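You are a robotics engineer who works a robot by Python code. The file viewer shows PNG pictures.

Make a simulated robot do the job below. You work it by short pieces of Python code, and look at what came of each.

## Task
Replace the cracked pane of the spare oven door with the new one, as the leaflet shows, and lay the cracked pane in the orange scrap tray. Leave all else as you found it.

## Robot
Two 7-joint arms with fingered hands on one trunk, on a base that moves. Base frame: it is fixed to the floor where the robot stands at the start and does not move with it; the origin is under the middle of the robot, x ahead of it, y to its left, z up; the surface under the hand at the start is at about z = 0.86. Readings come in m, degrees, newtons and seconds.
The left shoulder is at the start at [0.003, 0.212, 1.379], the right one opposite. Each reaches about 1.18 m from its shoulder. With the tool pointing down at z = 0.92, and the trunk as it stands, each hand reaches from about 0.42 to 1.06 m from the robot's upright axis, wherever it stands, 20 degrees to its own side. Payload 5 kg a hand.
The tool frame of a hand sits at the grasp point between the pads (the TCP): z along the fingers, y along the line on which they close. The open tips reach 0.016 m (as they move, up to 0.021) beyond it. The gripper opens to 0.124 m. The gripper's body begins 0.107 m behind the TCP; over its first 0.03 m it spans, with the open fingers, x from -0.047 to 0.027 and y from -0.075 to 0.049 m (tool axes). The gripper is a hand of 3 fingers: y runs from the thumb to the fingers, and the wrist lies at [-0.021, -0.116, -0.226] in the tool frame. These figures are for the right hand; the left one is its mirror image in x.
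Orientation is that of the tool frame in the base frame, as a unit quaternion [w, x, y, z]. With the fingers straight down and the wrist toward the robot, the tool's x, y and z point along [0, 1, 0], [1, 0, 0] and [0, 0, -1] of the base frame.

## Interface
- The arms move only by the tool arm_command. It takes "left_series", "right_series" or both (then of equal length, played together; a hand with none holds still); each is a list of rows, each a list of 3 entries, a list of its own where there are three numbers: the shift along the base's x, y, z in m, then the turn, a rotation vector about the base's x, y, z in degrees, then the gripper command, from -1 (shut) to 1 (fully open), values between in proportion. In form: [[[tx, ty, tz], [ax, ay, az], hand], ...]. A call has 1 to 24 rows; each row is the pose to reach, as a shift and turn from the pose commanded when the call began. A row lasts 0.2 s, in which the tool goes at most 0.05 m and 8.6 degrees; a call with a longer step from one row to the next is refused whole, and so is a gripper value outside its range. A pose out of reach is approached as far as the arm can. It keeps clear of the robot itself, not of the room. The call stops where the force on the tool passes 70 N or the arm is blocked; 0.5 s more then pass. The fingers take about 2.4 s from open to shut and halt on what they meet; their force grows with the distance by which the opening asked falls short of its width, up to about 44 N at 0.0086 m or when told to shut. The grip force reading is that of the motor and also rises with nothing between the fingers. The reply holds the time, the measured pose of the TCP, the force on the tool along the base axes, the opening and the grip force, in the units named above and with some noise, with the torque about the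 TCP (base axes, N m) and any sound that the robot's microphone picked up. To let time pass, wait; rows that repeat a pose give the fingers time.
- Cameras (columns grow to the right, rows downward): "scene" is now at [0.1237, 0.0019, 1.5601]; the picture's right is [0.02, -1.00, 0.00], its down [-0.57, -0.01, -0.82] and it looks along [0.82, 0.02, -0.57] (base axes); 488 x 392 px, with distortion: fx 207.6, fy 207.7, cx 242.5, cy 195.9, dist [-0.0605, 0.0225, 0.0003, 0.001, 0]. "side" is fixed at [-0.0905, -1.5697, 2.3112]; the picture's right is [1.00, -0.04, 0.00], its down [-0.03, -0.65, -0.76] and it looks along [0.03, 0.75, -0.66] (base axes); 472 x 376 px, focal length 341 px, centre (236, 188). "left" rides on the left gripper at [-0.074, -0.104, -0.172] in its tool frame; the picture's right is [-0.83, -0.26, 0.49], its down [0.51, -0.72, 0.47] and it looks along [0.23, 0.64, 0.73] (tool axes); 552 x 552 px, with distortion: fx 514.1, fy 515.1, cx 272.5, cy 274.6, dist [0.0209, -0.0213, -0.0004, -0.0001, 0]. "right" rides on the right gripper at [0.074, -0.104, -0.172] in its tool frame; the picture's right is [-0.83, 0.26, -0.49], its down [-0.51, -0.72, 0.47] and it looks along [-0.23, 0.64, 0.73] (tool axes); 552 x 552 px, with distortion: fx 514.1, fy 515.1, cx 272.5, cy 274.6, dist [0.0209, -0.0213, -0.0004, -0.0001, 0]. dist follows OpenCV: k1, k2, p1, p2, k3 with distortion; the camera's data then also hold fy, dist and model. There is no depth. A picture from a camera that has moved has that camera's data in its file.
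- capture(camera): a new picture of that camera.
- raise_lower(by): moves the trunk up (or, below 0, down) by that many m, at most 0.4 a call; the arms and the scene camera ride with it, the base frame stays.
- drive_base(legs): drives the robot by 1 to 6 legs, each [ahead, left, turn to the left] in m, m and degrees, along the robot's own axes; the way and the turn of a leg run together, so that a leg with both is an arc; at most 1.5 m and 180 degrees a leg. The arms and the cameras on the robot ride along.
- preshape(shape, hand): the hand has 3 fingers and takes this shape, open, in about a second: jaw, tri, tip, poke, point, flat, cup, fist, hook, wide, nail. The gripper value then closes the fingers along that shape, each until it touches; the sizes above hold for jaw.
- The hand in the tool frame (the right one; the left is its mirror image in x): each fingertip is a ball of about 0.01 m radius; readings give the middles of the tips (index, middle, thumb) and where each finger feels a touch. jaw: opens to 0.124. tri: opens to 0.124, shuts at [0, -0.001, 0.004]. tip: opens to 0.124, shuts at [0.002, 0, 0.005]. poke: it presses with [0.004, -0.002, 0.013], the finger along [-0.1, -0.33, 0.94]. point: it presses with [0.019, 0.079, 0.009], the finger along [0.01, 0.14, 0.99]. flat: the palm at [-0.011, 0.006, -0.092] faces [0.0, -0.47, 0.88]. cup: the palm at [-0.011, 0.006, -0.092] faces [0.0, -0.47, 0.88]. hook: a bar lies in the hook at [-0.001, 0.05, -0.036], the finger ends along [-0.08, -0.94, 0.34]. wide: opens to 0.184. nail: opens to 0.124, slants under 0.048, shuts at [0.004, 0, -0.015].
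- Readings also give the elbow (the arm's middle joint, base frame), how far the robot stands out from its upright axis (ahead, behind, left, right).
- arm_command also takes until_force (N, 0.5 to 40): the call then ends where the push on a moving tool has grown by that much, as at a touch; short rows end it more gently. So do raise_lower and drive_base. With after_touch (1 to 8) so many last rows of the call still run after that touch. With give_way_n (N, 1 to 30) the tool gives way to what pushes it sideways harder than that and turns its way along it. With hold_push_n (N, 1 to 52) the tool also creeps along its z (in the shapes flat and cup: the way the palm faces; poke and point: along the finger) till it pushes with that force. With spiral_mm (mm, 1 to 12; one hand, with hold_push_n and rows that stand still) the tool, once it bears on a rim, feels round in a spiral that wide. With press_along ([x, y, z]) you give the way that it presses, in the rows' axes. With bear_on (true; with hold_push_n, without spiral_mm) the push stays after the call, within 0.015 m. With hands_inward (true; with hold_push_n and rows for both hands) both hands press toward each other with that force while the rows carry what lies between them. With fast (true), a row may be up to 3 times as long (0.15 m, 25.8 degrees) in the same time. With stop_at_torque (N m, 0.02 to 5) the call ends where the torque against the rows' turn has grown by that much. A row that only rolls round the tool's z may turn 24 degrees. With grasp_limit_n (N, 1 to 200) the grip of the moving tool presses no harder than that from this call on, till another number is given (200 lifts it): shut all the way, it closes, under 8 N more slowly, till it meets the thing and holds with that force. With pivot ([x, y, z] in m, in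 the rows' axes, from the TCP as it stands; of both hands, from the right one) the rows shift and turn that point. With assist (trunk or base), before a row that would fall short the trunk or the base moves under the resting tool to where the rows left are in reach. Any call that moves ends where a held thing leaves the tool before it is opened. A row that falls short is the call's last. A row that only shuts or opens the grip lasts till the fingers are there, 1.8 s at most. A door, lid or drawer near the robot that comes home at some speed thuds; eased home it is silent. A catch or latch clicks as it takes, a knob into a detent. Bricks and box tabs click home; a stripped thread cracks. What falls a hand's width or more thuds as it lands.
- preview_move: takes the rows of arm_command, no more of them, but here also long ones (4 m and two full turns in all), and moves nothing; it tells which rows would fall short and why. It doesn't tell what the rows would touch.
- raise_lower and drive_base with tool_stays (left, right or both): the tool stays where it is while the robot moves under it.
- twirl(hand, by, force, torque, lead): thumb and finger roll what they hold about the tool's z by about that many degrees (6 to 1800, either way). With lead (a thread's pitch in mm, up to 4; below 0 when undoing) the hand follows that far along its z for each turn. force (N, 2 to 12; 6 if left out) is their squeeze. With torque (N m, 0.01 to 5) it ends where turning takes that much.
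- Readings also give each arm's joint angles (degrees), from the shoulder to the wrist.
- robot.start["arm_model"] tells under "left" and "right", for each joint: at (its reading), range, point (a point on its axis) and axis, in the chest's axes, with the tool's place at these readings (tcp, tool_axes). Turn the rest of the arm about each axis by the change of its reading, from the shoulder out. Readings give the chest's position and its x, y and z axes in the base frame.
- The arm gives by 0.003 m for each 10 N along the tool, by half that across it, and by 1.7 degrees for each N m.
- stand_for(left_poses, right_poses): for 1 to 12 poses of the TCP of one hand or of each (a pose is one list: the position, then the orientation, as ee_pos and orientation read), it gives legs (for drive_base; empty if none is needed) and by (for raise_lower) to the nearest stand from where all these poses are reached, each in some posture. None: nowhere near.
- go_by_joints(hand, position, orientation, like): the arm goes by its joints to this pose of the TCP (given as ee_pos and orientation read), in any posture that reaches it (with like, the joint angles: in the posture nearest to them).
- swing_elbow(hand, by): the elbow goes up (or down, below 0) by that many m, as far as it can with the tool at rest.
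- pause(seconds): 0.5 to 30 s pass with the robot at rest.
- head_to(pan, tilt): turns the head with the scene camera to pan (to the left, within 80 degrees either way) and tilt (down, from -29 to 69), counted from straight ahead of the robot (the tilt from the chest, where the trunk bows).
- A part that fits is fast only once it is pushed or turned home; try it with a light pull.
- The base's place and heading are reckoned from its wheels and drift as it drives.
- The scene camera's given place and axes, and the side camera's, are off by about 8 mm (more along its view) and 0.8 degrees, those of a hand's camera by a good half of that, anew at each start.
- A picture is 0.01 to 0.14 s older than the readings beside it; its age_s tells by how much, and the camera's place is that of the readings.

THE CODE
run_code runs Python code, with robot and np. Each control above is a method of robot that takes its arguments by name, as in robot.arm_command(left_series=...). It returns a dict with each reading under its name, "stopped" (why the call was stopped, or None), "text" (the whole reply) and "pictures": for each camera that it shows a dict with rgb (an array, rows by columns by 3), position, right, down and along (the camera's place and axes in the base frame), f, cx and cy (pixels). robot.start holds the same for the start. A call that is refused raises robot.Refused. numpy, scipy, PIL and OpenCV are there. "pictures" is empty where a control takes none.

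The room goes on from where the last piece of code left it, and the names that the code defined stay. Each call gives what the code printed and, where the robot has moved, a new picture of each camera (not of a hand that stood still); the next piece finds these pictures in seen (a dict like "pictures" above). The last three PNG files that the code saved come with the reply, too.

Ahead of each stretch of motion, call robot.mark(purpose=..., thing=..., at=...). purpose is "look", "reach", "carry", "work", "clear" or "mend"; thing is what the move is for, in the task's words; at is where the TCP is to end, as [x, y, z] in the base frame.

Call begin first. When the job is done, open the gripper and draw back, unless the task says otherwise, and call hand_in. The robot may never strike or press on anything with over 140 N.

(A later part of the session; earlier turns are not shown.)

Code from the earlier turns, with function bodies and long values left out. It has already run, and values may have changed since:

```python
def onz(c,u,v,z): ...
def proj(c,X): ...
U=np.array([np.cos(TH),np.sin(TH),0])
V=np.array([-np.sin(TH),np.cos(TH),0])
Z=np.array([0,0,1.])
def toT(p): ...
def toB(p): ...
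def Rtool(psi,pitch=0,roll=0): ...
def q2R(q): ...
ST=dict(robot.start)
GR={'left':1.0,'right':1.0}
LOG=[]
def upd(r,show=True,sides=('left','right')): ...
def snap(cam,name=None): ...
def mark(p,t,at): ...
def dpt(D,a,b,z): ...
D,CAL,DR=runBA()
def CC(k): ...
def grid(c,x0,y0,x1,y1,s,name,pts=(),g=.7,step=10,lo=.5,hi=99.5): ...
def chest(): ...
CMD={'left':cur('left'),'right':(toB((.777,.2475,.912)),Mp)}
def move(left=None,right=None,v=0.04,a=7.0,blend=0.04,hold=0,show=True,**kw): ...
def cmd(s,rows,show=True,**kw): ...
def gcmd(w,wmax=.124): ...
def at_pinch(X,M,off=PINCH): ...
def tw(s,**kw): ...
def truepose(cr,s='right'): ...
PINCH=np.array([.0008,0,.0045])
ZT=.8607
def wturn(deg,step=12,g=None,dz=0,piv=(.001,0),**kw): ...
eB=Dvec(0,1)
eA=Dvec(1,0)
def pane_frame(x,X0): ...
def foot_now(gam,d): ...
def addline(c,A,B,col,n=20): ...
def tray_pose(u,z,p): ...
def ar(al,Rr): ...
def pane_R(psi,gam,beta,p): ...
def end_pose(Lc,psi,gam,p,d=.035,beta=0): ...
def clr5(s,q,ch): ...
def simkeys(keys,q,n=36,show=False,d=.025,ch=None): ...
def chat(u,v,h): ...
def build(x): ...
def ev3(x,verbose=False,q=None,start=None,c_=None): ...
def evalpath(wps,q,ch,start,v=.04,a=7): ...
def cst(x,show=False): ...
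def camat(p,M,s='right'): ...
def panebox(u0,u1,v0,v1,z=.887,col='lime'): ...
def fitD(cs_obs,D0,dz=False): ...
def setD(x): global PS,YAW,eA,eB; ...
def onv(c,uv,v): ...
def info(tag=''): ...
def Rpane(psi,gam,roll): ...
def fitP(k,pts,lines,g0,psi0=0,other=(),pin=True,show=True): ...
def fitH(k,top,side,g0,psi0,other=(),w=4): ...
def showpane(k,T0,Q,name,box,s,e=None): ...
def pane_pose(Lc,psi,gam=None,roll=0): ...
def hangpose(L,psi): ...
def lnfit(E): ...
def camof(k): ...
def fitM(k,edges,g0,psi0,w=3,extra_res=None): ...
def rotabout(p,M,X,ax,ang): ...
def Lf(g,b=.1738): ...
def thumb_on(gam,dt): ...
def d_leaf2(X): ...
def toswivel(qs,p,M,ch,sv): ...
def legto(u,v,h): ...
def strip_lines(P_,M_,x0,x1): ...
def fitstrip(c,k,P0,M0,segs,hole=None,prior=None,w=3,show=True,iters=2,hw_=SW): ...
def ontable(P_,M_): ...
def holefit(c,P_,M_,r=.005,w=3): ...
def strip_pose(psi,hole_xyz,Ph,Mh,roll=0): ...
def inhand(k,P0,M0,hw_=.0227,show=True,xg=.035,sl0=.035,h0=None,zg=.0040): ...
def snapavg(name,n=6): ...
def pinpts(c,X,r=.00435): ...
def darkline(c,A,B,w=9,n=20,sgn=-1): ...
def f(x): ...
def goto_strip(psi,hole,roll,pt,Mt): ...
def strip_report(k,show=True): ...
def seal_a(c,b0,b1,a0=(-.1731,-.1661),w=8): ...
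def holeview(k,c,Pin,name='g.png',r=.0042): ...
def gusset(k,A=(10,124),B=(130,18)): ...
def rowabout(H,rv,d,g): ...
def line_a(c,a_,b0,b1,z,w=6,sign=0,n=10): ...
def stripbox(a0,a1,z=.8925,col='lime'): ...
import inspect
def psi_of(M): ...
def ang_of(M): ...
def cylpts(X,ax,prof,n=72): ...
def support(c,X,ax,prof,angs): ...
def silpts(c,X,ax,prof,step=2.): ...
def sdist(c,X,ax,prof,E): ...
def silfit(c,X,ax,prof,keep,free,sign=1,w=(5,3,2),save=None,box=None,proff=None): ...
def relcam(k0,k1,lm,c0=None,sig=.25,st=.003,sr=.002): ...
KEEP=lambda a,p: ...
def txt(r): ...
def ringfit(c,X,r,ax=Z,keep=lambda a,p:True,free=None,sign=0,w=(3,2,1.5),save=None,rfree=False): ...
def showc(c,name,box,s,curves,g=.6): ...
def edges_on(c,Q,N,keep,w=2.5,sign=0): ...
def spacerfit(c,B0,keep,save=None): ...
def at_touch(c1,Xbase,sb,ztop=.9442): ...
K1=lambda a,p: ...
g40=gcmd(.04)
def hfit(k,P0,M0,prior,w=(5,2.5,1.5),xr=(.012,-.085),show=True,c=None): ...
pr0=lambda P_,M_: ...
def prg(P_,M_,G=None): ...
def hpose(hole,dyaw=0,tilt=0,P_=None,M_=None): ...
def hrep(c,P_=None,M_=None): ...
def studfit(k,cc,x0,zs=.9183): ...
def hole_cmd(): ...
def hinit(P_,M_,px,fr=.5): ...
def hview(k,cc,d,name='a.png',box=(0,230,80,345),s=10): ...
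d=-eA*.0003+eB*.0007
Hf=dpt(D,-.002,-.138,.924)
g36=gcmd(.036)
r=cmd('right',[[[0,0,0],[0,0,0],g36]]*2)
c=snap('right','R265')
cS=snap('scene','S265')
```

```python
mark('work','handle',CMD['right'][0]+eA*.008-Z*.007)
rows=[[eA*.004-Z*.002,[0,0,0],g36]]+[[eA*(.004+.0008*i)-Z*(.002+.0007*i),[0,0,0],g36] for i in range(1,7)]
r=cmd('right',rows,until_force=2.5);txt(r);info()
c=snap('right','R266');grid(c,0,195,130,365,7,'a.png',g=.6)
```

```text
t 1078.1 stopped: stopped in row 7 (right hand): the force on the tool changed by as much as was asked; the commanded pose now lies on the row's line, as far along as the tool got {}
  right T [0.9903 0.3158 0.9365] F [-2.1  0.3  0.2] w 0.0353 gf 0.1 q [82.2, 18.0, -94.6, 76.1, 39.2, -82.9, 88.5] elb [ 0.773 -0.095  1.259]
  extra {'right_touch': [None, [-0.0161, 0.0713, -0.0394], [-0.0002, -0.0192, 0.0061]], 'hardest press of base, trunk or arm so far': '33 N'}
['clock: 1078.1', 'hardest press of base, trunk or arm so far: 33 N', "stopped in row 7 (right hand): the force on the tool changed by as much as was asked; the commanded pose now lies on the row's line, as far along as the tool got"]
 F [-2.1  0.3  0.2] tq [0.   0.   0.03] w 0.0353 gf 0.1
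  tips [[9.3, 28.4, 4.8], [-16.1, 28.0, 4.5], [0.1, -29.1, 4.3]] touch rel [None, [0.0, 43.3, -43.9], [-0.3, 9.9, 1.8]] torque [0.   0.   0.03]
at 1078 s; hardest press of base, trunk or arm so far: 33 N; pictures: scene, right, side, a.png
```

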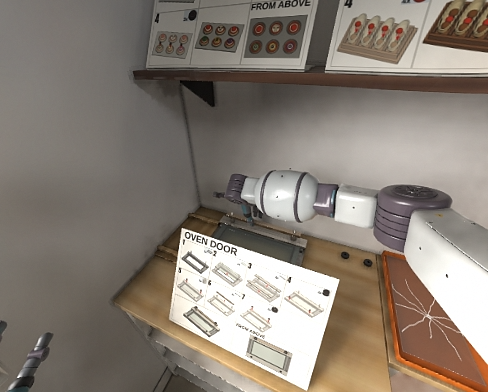

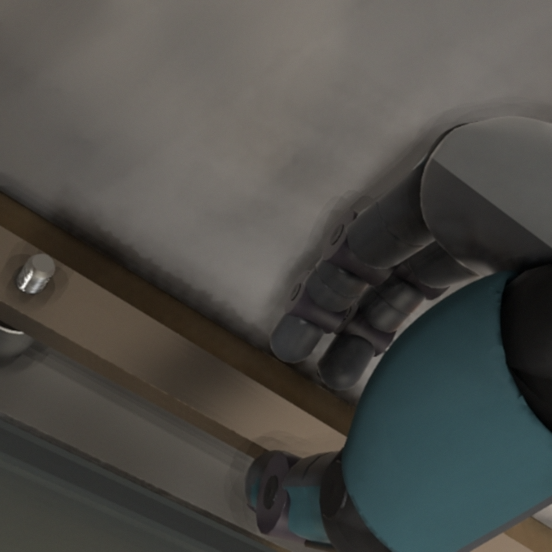

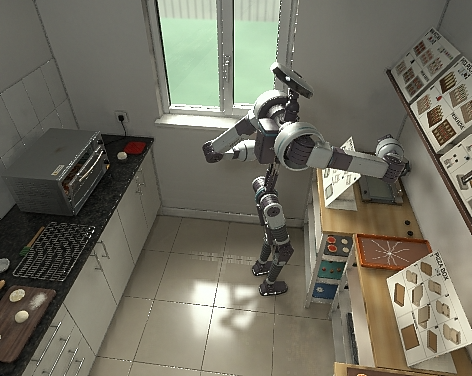

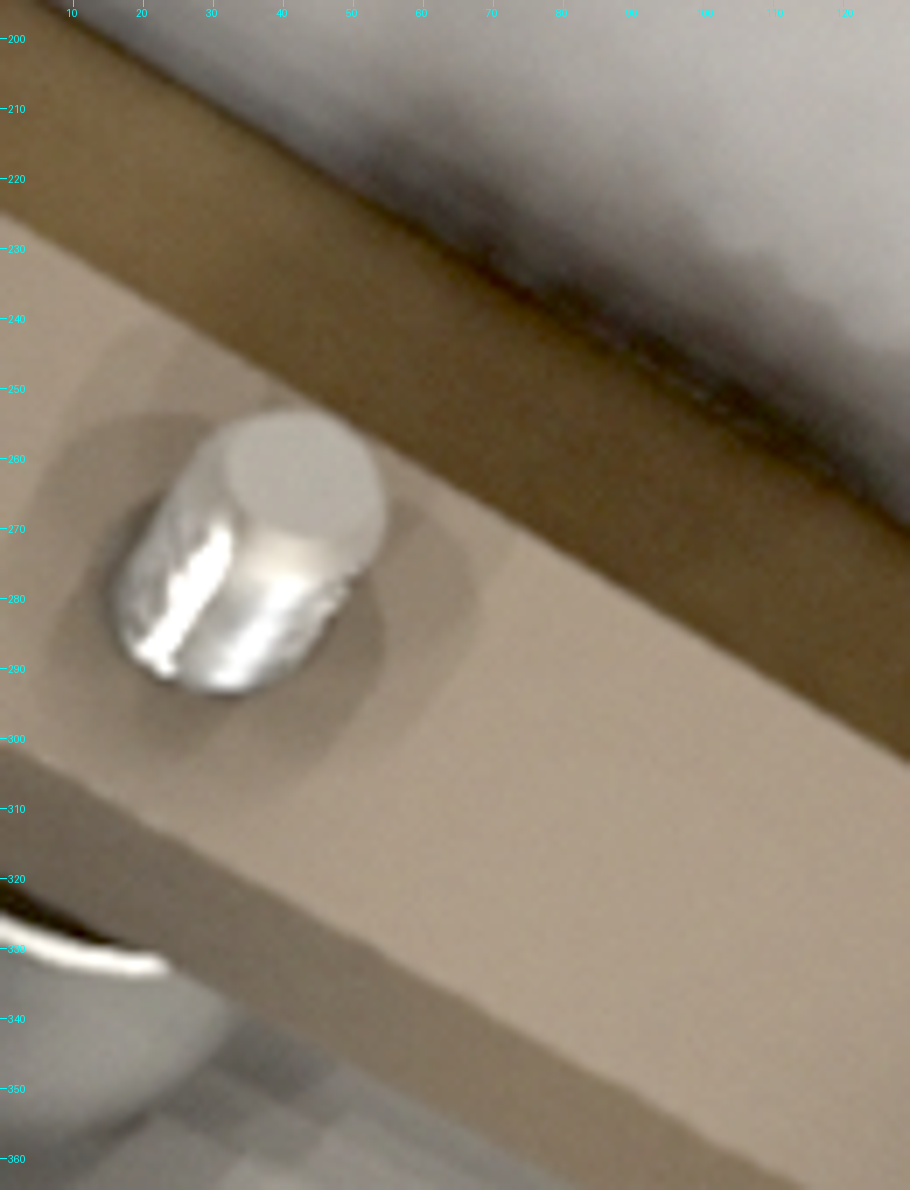

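```python
print(clr5('right',np.array(ST['right_joint angles']),chest()))
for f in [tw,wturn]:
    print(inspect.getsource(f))
for i,l in enumerate(LOG[:70]):
    ex=[x for x in l['text'].split('\n') if not x.startswith(('left','right','chest','trunk','robot x','stands','head','stops','clock','hardest'))]
    print(i,l['clock'],toT(np.array(l['right_ee_pos'])).round(4),round(psi_of(q2R(l['right_orientation']))),l['right_shape'],l['right_grip_width'],l['right_gripper_force'],'Tz',l['right_wrist_torque'][2],'Fz',l['right_force'][2],[e[:170] for e in ex])
```

```text
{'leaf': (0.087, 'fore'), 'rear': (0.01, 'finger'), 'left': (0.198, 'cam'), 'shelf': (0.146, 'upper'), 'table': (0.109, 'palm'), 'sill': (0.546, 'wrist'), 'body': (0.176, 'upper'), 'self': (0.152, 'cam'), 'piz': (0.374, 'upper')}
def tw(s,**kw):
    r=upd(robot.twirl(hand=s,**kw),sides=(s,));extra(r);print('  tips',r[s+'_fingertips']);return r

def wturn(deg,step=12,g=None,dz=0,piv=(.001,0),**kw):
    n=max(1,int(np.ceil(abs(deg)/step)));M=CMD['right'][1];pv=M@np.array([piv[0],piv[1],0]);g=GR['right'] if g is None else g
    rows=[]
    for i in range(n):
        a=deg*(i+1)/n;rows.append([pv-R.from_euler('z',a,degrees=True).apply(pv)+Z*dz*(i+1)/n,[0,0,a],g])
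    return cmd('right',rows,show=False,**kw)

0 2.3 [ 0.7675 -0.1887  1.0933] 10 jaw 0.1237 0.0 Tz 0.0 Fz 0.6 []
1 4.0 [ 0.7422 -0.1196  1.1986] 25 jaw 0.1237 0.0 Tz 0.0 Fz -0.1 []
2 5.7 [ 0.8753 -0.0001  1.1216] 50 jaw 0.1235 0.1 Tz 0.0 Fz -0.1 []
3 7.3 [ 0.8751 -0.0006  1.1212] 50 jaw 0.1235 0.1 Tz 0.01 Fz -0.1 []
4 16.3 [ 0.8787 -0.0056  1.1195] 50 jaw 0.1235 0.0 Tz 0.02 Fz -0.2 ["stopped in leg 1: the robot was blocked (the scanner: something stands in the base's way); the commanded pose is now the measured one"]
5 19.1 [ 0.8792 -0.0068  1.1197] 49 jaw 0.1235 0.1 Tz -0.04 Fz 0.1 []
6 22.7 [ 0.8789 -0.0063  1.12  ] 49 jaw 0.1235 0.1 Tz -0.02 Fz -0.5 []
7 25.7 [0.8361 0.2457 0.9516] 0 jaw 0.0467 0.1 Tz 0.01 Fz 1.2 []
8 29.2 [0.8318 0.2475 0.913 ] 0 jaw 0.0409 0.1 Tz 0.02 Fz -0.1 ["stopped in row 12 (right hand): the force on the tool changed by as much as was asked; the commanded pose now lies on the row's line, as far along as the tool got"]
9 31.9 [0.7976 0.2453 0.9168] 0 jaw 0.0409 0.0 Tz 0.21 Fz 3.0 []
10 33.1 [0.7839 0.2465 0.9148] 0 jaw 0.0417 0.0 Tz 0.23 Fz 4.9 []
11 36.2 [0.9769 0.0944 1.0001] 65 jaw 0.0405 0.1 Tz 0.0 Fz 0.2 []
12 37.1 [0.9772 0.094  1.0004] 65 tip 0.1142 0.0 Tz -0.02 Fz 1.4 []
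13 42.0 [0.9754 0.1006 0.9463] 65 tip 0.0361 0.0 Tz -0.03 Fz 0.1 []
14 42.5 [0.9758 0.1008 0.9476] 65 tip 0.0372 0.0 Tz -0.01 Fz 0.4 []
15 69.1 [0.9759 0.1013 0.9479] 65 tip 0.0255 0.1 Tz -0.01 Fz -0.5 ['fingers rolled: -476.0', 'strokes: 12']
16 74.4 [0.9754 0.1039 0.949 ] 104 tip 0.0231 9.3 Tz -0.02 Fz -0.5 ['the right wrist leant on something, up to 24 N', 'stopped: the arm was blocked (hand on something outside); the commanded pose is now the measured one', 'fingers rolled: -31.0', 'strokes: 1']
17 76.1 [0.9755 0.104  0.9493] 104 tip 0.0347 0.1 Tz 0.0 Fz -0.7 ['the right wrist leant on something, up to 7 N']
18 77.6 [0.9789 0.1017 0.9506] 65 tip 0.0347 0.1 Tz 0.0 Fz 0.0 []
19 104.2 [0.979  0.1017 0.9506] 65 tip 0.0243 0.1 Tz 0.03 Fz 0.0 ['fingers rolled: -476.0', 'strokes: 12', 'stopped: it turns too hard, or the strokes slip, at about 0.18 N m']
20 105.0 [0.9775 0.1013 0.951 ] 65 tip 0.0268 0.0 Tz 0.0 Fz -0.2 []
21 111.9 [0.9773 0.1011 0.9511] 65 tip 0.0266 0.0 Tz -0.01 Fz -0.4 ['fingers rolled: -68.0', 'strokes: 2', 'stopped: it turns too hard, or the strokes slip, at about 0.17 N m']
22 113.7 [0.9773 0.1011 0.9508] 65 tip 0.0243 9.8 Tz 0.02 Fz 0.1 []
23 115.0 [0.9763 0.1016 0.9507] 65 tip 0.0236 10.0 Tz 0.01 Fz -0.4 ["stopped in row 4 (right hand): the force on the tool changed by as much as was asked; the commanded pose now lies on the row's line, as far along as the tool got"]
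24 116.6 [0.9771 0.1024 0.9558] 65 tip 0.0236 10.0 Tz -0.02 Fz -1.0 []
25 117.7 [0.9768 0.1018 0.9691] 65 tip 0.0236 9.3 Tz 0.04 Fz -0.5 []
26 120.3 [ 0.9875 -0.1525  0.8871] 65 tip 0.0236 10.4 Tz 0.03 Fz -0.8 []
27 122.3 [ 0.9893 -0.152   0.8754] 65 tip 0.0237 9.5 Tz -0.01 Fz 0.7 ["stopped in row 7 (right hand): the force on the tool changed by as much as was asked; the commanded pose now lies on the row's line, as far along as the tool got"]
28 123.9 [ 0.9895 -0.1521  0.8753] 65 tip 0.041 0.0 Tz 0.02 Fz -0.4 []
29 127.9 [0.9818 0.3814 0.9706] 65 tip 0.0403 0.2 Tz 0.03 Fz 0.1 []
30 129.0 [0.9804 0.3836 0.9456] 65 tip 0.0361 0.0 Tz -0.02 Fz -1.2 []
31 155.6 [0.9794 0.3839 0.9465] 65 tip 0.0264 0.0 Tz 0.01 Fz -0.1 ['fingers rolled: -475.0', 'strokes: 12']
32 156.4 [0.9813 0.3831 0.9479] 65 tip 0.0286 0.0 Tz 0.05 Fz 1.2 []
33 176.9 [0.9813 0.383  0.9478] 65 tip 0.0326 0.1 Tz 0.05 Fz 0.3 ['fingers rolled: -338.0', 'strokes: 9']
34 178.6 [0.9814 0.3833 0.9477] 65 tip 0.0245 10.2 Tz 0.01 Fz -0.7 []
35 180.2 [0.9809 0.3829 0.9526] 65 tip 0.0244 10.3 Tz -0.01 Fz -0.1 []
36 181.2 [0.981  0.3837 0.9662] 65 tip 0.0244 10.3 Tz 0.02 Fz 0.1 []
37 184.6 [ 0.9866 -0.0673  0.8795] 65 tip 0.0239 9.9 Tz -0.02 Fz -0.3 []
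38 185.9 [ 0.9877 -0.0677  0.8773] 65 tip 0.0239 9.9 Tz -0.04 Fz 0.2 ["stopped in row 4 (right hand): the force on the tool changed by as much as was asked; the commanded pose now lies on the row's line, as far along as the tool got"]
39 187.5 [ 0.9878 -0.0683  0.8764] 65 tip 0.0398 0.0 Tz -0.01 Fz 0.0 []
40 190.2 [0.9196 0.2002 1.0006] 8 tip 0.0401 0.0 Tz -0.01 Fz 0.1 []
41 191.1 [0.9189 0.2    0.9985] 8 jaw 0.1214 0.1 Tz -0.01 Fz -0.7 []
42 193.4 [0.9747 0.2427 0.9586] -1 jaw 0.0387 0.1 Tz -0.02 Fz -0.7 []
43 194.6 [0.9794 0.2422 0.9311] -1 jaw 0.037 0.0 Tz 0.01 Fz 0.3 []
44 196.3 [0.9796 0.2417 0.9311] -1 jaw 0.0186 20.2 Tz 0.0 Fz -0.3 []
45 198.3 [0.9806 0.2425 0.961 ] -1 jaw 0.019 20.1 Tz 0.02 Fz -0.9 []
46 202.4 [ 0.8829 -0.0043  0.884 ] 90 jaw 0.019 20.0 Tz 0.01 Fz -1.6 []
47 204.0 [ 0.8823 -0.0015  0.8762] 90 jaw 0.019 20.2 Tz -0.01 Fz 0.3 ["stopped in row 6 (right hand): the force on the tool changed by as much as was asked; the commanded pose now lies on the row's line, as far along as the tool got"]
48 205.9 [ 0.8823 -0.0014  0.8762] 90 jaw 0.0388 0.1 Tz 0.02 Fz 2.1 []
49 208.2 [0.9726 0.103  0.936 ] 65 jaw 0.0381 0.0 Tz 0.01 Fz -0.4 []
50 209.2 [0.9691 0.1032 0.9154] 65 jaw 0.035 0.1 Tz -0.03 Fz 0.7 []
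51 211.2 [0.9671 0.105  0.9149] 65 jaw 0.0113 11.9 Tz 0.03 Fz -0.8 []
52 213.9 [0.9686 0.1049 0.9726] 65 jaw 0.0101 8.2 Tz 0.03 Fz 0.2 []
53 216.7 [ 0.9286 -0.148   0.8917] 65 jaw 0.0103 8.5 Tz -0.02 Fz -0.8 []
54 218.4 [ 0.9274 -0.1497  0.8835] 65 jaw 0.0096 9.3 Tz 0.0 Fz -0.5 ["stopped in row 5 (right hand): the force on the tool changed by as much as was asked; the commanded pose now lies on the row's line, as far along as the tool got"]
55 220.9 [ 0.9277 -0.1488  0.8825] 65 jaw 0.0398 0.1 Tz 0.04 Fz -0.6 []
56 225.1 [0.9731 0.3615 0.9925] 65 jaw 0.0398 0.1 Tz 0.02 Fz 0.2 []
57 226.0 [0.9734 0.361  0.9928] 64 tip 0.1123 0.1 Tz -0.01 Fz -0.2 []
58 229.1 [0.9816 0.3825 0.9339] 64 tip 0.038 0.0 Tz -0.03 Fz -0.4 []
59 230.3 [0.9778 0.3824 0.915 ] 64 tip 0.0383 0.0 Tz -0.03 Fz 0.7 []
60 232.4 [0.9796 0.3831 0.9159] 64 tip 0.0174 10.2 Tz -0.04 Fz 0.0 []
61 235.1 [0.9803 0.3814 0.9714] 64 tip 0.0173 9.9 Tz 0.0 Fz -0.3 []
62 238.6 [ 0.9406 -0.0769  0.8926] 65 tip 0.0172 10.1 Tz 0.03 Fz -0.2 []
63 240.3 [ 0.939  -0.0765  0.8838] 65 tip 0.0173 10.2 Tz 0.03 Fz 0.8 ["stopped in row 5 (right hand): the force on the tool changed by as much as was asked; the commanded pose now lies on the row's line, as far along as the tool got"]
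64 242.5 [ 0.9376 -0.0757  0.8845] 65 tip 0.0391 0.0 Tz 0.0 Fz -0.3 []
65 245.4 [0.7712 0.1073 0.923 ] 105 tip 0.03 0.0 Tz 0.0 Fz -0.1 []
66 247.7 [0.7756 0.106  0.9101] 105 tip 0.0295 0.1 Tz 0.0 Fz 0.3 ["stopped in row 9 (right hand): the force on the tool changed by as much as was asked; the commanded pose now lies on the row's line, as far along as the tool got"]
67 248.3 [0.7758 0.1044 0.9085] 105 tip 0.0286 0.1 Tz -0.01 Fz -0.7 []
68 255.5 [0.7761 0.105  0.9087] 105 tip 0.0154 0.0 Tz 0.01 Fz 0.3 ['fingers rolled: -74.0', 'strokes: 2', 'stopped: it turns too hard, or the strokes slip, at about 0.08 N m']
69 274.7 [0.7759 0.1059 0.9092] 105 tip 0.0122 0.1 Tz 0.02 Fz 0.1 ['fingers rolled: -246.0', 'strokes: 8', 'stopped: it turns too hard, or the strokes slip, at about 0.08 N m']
at 1078 s; hardest press of base, trunk or arm so far: 33 N; pictures: none, as the robot has not moved
```

```python
NH=.0134
print('nutL',toT(onz(CC('R235'),351.5,399,ZT+NH)),'nutR',toT(onz(CC('R243'),349.5,423.5,ZT+NH)))
nutL=toB((.9945,-.068,ZT));nutR=toB((.990,-.1515,ZT))
q0=np.array(ST['right_joint angles']);p0,M0_=CMD['right']
for ps in(65,72,78):
    M=Rtool(ps,0);hov=at_pinch(nutL+Z*.030,M)
    w=[(p0-eA*.006+Z*.012,M0_,g36),(p0-eA*.02+Z*.05,Rtool(3,0,-4),g36),(toB((.925,.06,.985)),Rtool(55,0),g40),(hov+Z*.03-U*.005,M,g40),(hov,M,g40),(hov-Z*.018,M,g40)]
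    print(ps,evalpath(w,q0,chest(),CMD['right']),evalpath([(hov-Z*.018,M,g40)],np.array(evalpath(w,q0,chest(),CMD['right'])[3],float),chest(),(hov,M)))
```

```text
nutL [ 0.9938 -0.0684  0.8741] nutR [ 0.9884 -0.1511  0.8741]
65 (15, {'rear': (0.018, 'finger'), 'table': (0.048, 'palm')}, 31, [80, 64, -101, 89, 102, -29, -30], 105) (2, {'rear': (0.018, 'finger'), 'table': (0.048, 'palm')}, 46, [80, 64, -101, 89, 102, -29, -30], 105)
72 (15, {'rear': (0.018, 'finger'), 'table': (0.048, 'palm')}, 31, [79, 63, -99, 86, 111, -33, -44], 104) (2, {'rear': (0.021, 'wrist'), 'table': (0.048, 'palm')}, 48, [79, 63, -99, 86, 111, -33, -44], 104)
78 (15, {'rear': (0.01, 'wrist'), 'table': (0.048, 'palm')}, 31, [78, 62, -98, 84, 116, -37, -54], 104) (2, {'rear': (0.01, 'wrist'), 'table': (0.048, 'palm')}, 48, [78, 62, -98, 84, 116, -37, -54], 104)
at 1078 s; hardest press of base, trunk or arm so far: 33 N; pictures: none, as the robot has not moved
```

```python
nutL=toB((.9938,-.0684,ZT));nutR=toB((.9884,-.1511,ZT));Mn=Rtool(69,0);hov=at_pinch(nutL+Z*.028,Mn)
mid=toB((.92,.04,.975));mark('clear','handle',mid)
r=move(right=[(p0-eA*.006+Z*.012,M0_,g36),(p0-eA*.02+Z*.05,Rtool(3,0,-4),g36),(mid,Rtool(58,0),gcmd(.06))],v=.04,blend=.02,show=False)
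cS=snap('scene','S267');grid(cS,215,195,315,250,16,'b.png',g=.8,step=5)
mark('reach','left knurled nut',at_pinch(nutL+Z*.0115,Mn))
r=robot.preshape(shape='tip',hand='right');upd(r,False,('right',));GR['right']=1.0
r=move(right=[(hov+Z*.05+toB((-.035,.04,0)),Rtool(66,0),gcmd(.06)),(hov+Z*.018-U*.002,Mn,gcmd(.042)),(hov,Mn,gcmd(.042))],v=.025,blend=.02,hold=3,grasp_limit_n=10)
c=snap('right','R267');cc=CC('R267');info();pt,Mt=truepose(cc);print('cmd',toT(CMD['right'][0]),'true',toT(pt),ang_of(Mt))
grid(c,200,330,380,510,5,'a.png',[(*proj(cc,nutL+Z*NH)[0],'red')],g=.6)
```

```text
t 1085.7 stopped: None {}
  right T [ 0.9974 -0.0679  0.8953] F [-0.1  0.3  0.9] w 0.0428 gf 0.0 q [79.0, 64.7, -97.6, 88.6, 105.1, -33.0, -36.5] elb [ 0.682 -0.459  1.3  ]
  extra {'left_mean force': [0.16, -0.09, -0.14], 'right_mean force': [0.24, 0.15, -0.26], 'hardest press of base, trunk or arm so far': '33 N'}
 F [-0.1  0.3  0.9] tq [ 0.   -0.01  0.02] w 0.0428 gf 0.0
  tips [[1.3, 30.5, 4.4], [-13.0, -4.2, -56.8], [-0.3, -31.8, 3.0]] touch rel None torque [ 0.   -0.01  0.02]
cmd [ 0.9954 -0.0685  0.8937] true [ 0.997  -0.0684  0.8944] (np.float64(69.1), array([-0.1, -0.4,  0. ]))
at 1086 s; hardest press of base, trunk or arm so far: 33 N; pictures: scene, right, side, b.png, a.png
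```

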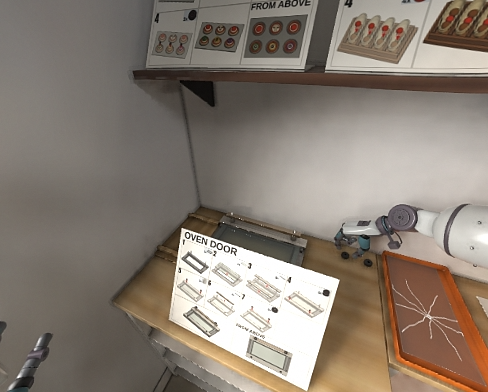

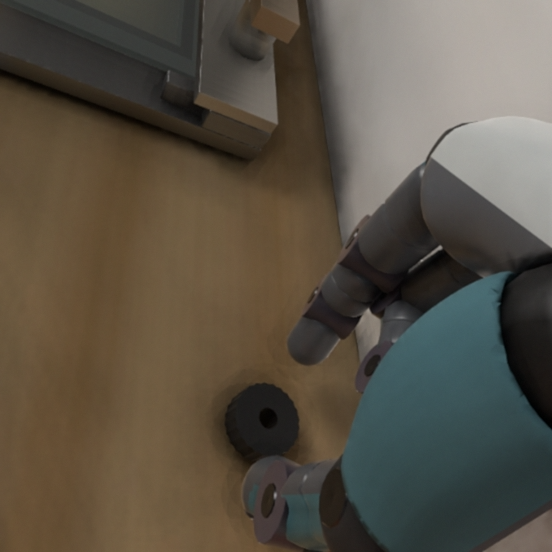

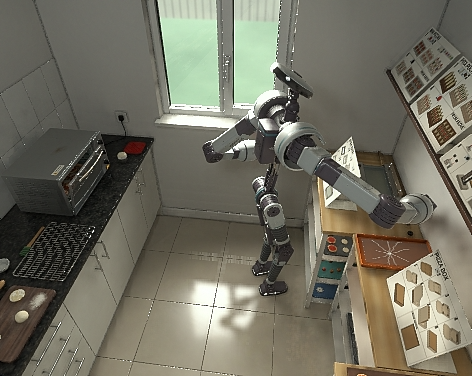

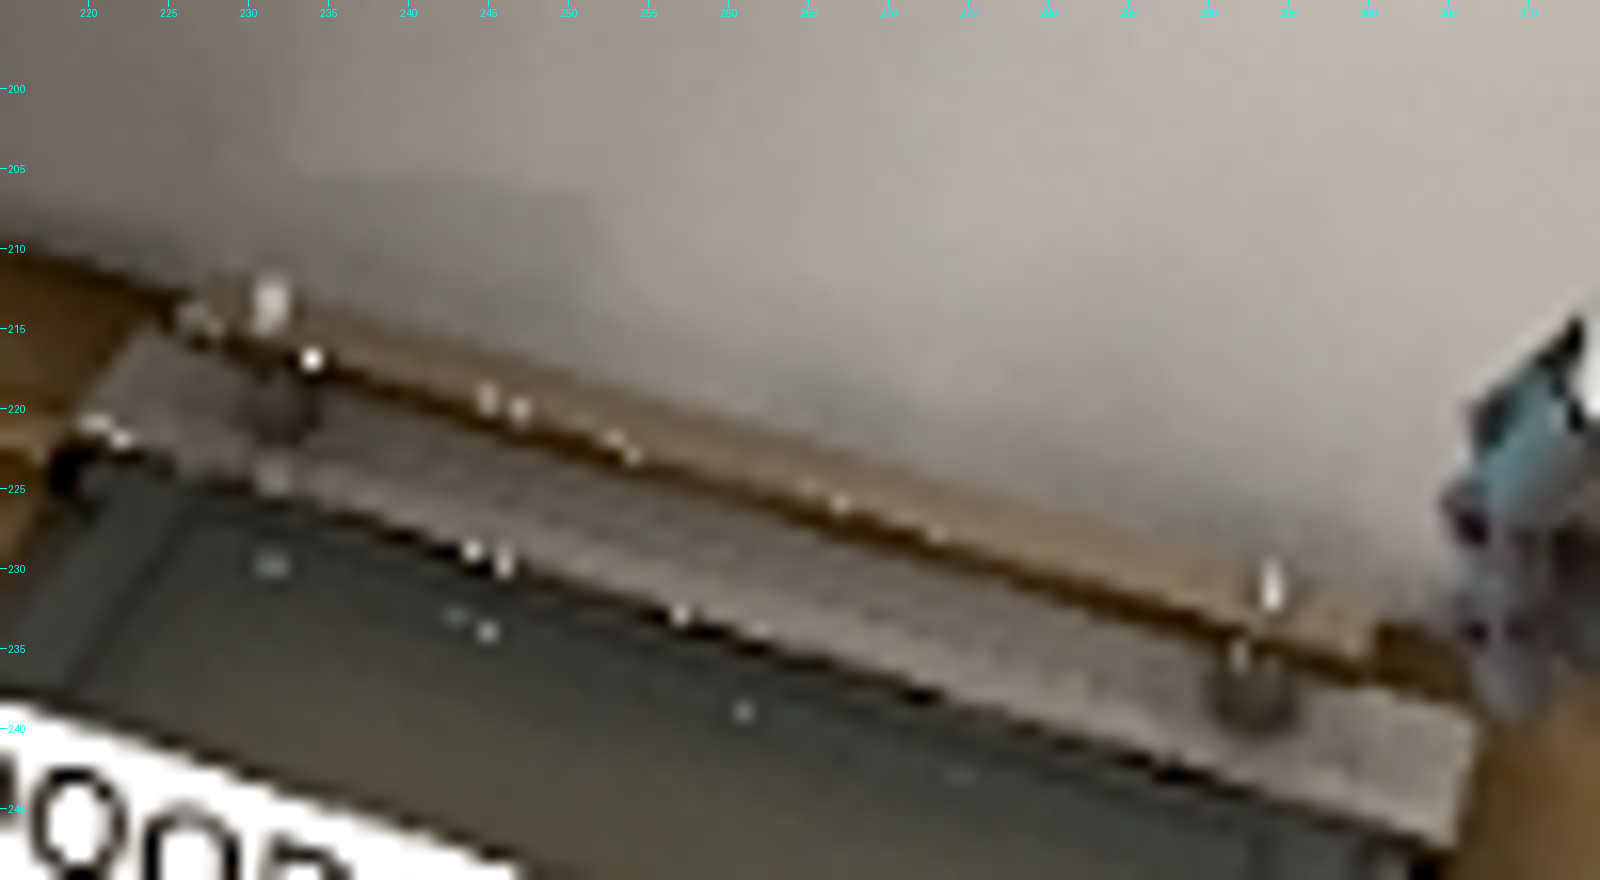

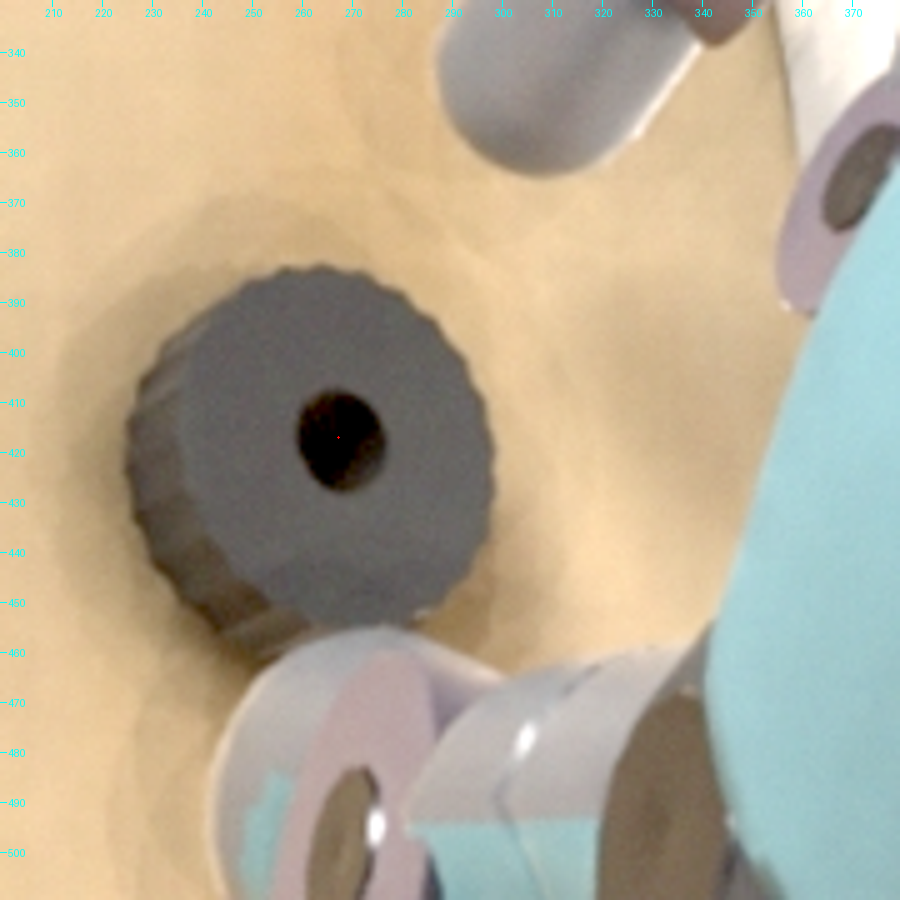

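```python
def nuttop(cc,X,save=None,w=(4,3,2)):
    Xt,e,n,_=ringfit(cc,X,.0042,sign=1,w=w,save=save);return Xt,e
Xt,e=nuttop(cc,nutL+Z*NH);print(toT(Xt),e)
tgt=at_pinch(np.r_[Xt[:2],ZT+.0118],Mn)+toB((-.0008,0,0));g36=gcmd(.036)
r=move(right=[(tgt+Z*.009,Mn,gcmd(.04)),(tgt,Mn,g36)],v=.008,blend=.003,hold=1)
c=snap('right','R268');cc=CC('R268');pt,Mt=truepose(cc)
Xt2,e=nuttop(cc,Xt,'a.png',w=(6,3,2));off=Xt2-(pt+Mt@PINCH);off[2]=0;print(toT(Xt2),e,'true',toT(pt),'off',toT(off))
if e<.5 and np.linalg.norm(off)<.005:
    d=off*.6
    r=cmd('right',[[d,[0,0,0],gcmd(.034)],[d,[0,0,0],gcmd(.031)],[d,[0,0,0],-1],[d,[0,0,0],-1]],grasp_limit_n=10)
    c=snap('right','R269');cc=CC('R269');pt,Mt=truepose(cc);info()
    Xt2,e=nuttop(cc,Xt,'b.png',w=(6,3,2));NT=Mt.T@(Xt2-pt);print(toT(Xt2),e,'true',toT(pt),'top in tool',NT)
```

```text
[ 0.994  -0.0686  0.8741] 0.1527888781157003
t 1087.2 stopped: None {}
  right T [ 0.9948 -0.0669  0.8776] F [-0.2 -0.7  0.2] w 0.0356 gf 0.0 q [77.4, 64.0, -97.3, 87.6, 105.4, -31.9, -37.5] elb [ 0.682 -0.457  1.293]
  extra {'hardest press of base, trunk or arm so far': '33 N'}
[ 0.9923 -0.0684  0.8741] 0.17766336273845695 true [ 0.9946 -0.0671  0.8764] off [-0.0017 -0.0016  0.    ]
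t 1088.8 stopped: None {}
  right T [ 0.9946 -0.0702  0.878 ] F [-0.1  0.2  0.4] w 0.0247 gf 10.2 q [77.4, 64.1, -97.3, 87.7, 105.4, -31.9, -37.6] elb [ 0.678 -0.456  1.294]
  extra {'left_mean force': [-0.1, -0.11, 0.06], 'right_mean force': [-0.07, -0.1, -0.11], 'right_touch': [[0.0021, 0.0144, 0.0049], None, [-0.0004, -0.0145, 0.0044]], 'hardest press of base, trunk or arm so far': '33 N'}
 F [-0.1  0.2  0.4] tq [-0.04 -0.01 -0.01] w 0.0247 gf 10.2
  tips [[2.3, 21.8, 5.6], [-12.4, -3.3, -68.6], [-0.2, -23.6, 2.8]] touch rel [[-0.2, -7.4, -0.7], None, [-0.2, 9.1, 1.6]] torque [-0.04 -0.01 -0.01]
[ 0.9931 -0.0685  0.8741] 0.13851282526520947 true [ 0.9949 -0.0684  0.8773] top in tool [ 0.0016 -0.0007  0.0032]
at 1089 s; hardest press of base, trunk or arm so far: 33 N; pictures: scene, right, side, a.png, b.png
```

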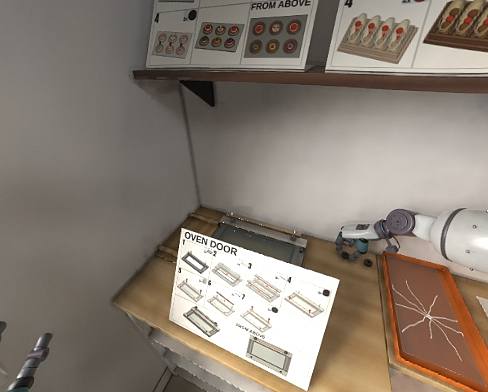

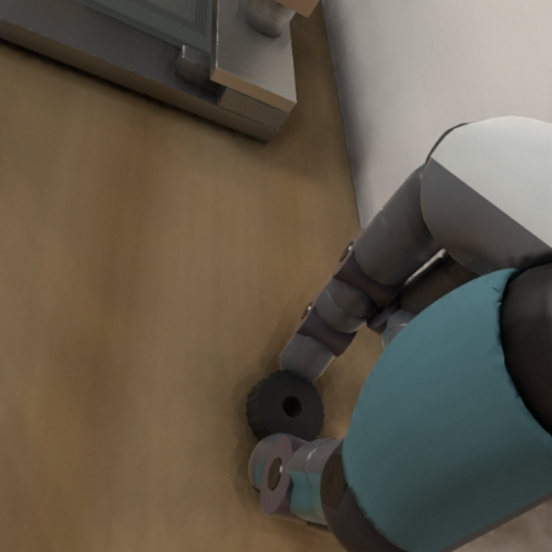

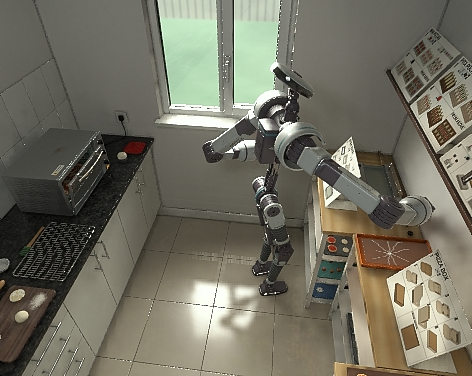

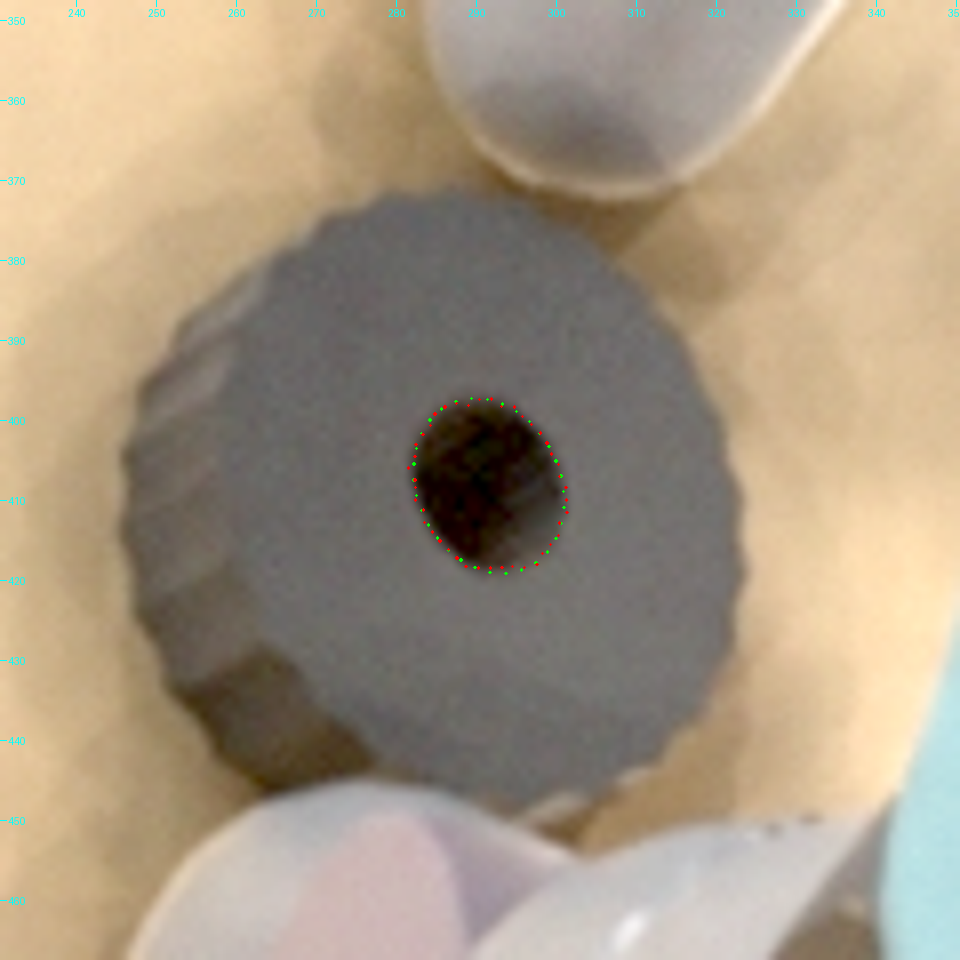

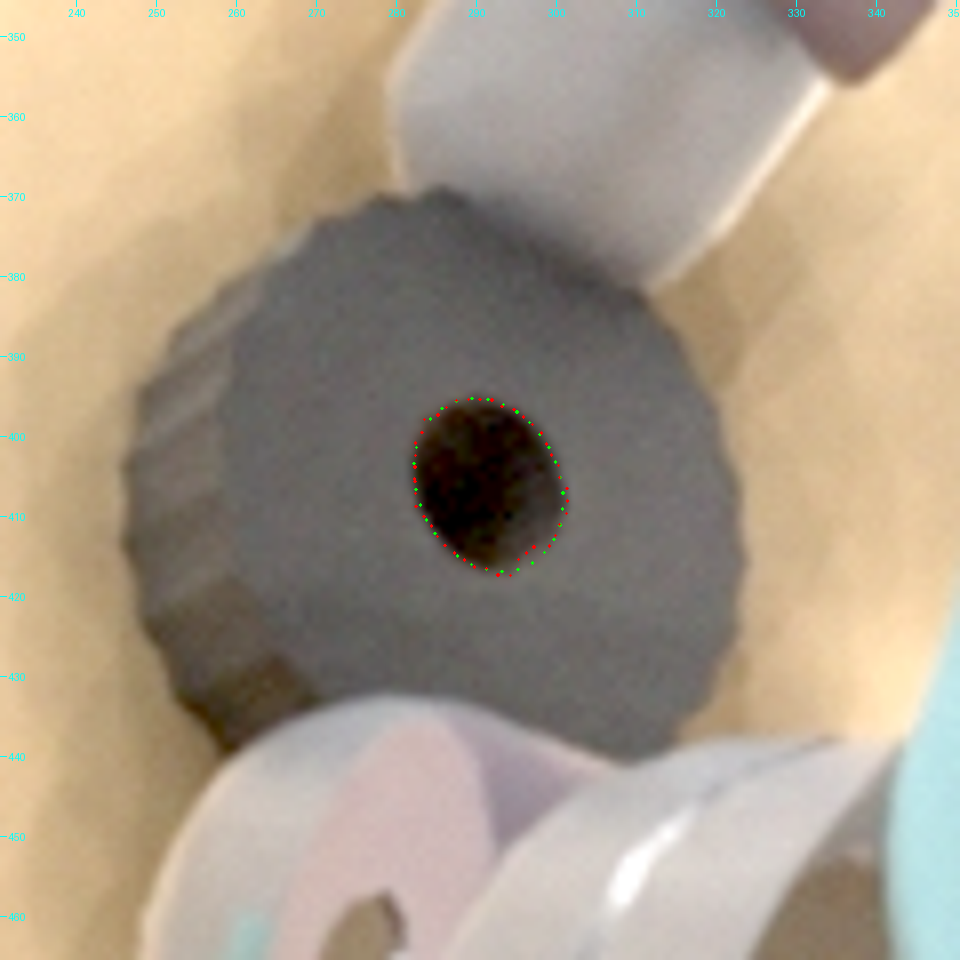

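```python
NB_=np.array([.0016,-.0007,.0167]);p0=CMD['right'][0];stL=toB((.9822,.4185,.9442))
hov=stL+Z*.018-Mn@NB_+Mn@np.array([-.007,-.002,0])
w=[(p0+Z*.05-U*.003,Mn,-1),(toB((.975,.02,.985)),Mn,-1),(hov+Z*.012-V*.07-U*.008,Mn,-1),(hov+Z*.004-V*.006,Mn,-1),(hov,Mn,-1)]
print(evalpath(w,np.array(ST['right_joint angles']),chest(),CMD['right']))
mark('carry','left knurled nut',stL-Z*.0095-Mn@NB_)
r=move(right=w,v=.04,blend=.03,hold=4)
c=snap('right','R270');cc=CC('R270');info();pt,Mt=truepose(cc);print('cmd',toT(CMD['right'][0]),'true',toT(pt),ang_of(Mt))
STN=[(.039,.004),(.0509,.004),(.0519,.003)]
showc(c,'a.png',(180,350,340,470),7,[(silpts(cc,stL-Z*.0519,Z,STN)[0],'red')])
```

```text
(15, {'rear': (0.025, 'finger'), 'table': (0.067, 'palm')}, 41, [88, 18, -98, 65, 87, -40, 1], 95)
t 1092.7 stopped: None {}
  right T [0.9923 0.4138 0.9798] F [ 0.2 -0.9 -0.6] w 0.0232 gf 10.3 q [88.5, 18.2, -98.2, 64.3, 87.3, -40.1, 0.1] elb [ 0.784 -0.09   1.307]
  extra {'left_mean force': [-0.09, -0.2, 0.09], 'right_mean force': [0.41, 0.44, -0.06], 'right_touch': [[0.0015, 0.0141, 0.0048], None, [0.0004, -0.014, 0.0036]], 'hardest press of base, trunk or arm so far': '33 N'}
 F [ 0.2 -0.9 -0.6] tq [-0.02 -0.01  0.02] w 0.0232 gf 10.3
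  tips [[2.3, 21.8, 5.6], [-12.1, -2.4, -71.3], [-0.2, -23.6, 2.8]] touch rel [[-0.8, -7.7, -0.8], None, [0.6, 9.6, 0.8]] torque [-0.02 -0.01  0.02]
cmd [0.9898 0.4142 0.9789] true [0.9924 0.4125 0.9805] (np.float64(69.2), array([ 0.2, -0.2,  0. ]))
at 1093 s; hardest press of base, trunk or arm so far: 33 N; pictures: scene, right, side, a.png
```

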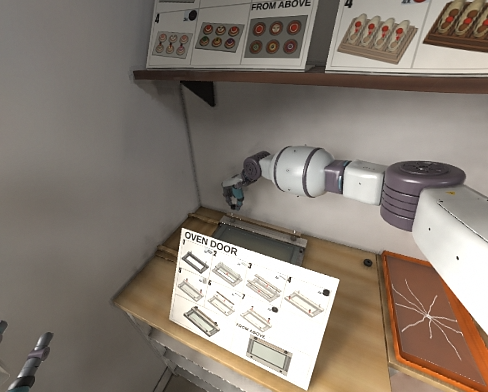

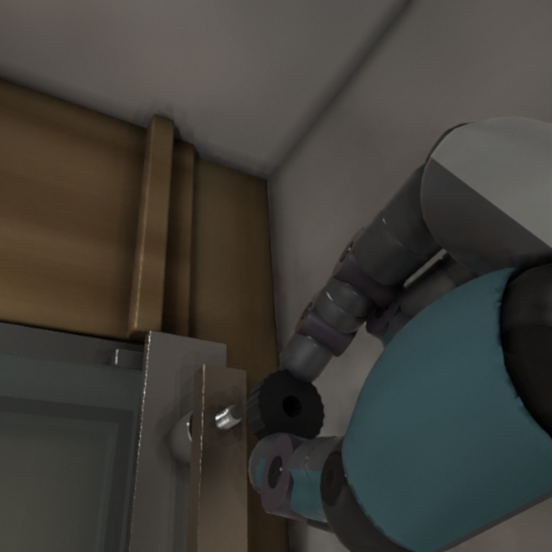

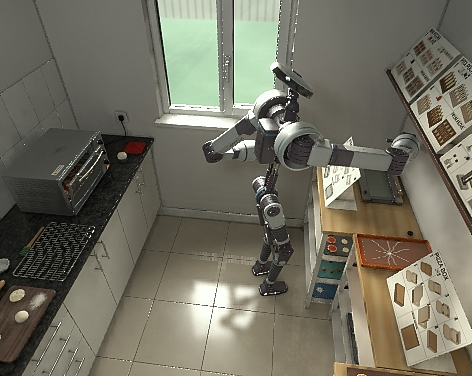

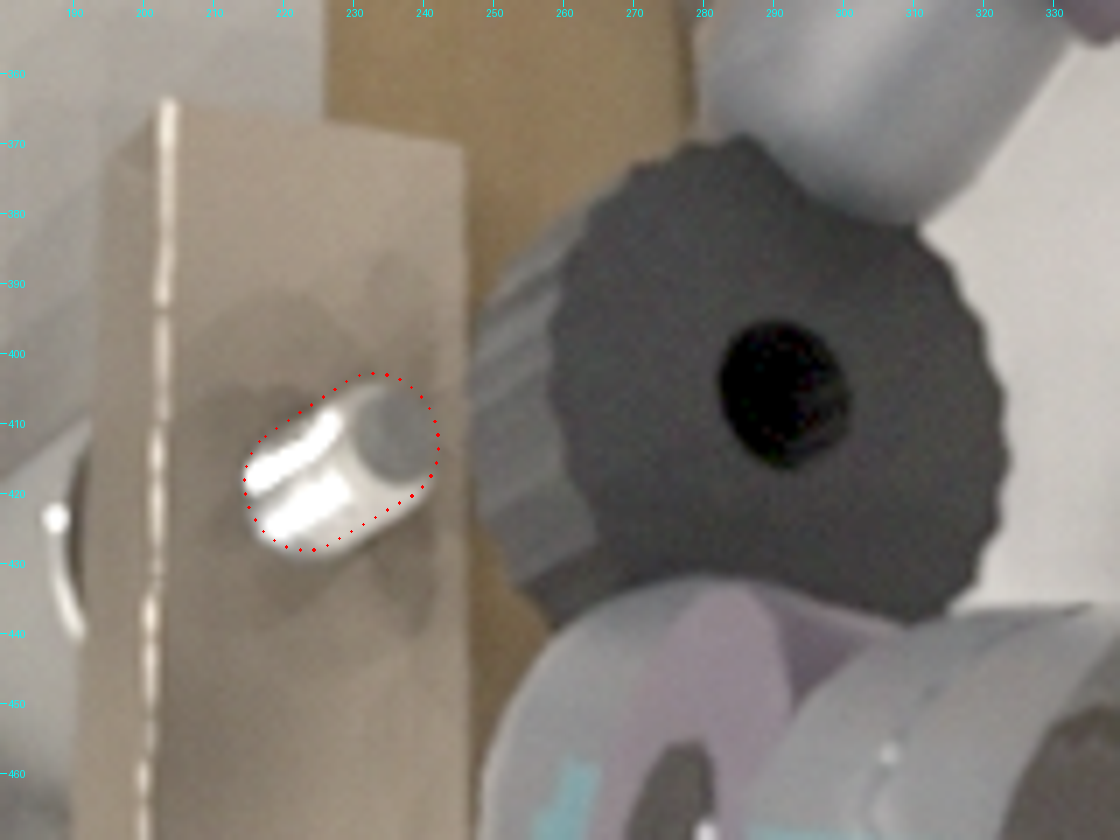

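```python
stLm=onz(cc,236.2,411.4,.9442);print('stud',toT(stLm),'nut base',toT(pt+Mt@NB_))
def go_over(stud,cc,Bt,M,h=.003,k=.4):
    pt,Mt=truepose(cc);sb=pt+Mt@Bt;d=stud+Z*h-sb;err=pt-CMD['right'][0];tgt=CMD['right'][0]+d+err*k
    return move(right=[(np.r_[tgt[:2],(tgt[2]+CMD['right'][0][2])/2],M,-1),(tgt,M,-1)],v=.006,blend=.003,hold=3)
r=go_over(stLm,cc,NB_,Mn,.0035)
c=snap('right','R271');info()
LM5=[(203,365,.9312),(149,332,.8923),(114,351,.884),(158,117,.881),(134,332,.872),(188,424,.9183)]
c1=relcam('R270','R271',LM5);pt,Mt=truepose(c1);sb=pt+Mt@NB_;print('nut base',toT(sb),'off',toT(stLm-sb),'arm offset',toT(pt-CMD['right'][0]))
showc(c,'a.png',(180,350,340,470),7,[(silpts(c1,stLm-Z*.0519,Z,STN)[0],'red')])
```

```text
stud [0.9828 0.4186 0.9442] nut base [0.9907 0.4124 0.9638]
t 1094.4 stopped: None {}
  right T [0.9855 0.4207 0.9644] F [-0.3  0.1  0.2] w 0.0247 gf 10.0 q [87.3, 17.2, -98.4, 63.7, 86.0, -39.2, 1.0] elb [ 0.781 -0.083  1.297]
  extra {'left_mean force': [-0.06, 0.02, 0.31], 'right_mean force': [0.17, -0.06, 0.19], 'right_touch': [[0.0024, 0.0143, 0.0049], None, [-0.0002, -0.0143, 0.0035]], 'hardest press of base, trunk or arm so far': '33 N'}
 F [-0.3  0.1  0.2] tq [ 0.01 -0.03 -0.01] w 0.0247 gf 10.0
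  tips [[2.3, 21.8, 5.6], [-12.1, -2.4, -71.3], [0.5, -22.4, 3.1]] touch rel [[0.1, -7.5, -0.7], None, [-0.7, 8.1, 0.4]] torque [ 0.01 -0.03 -0.01]
  relcam q [0.76 0.97 0.99 1.   0.99 0.94] dx [ 0.3 -0.1  0.9] rot [-0.04  0.03 -0.05] res 0.26
nut base [0.9831 0.4202 0.9475] off [-0.0003 -0.0016 -0.0033] arm offset [0.0018 0.0006 0.0008]
at 1094 s; hardest press of base, trunk or arm so far: 33 N; pictures: scene, right, side, a.png
```

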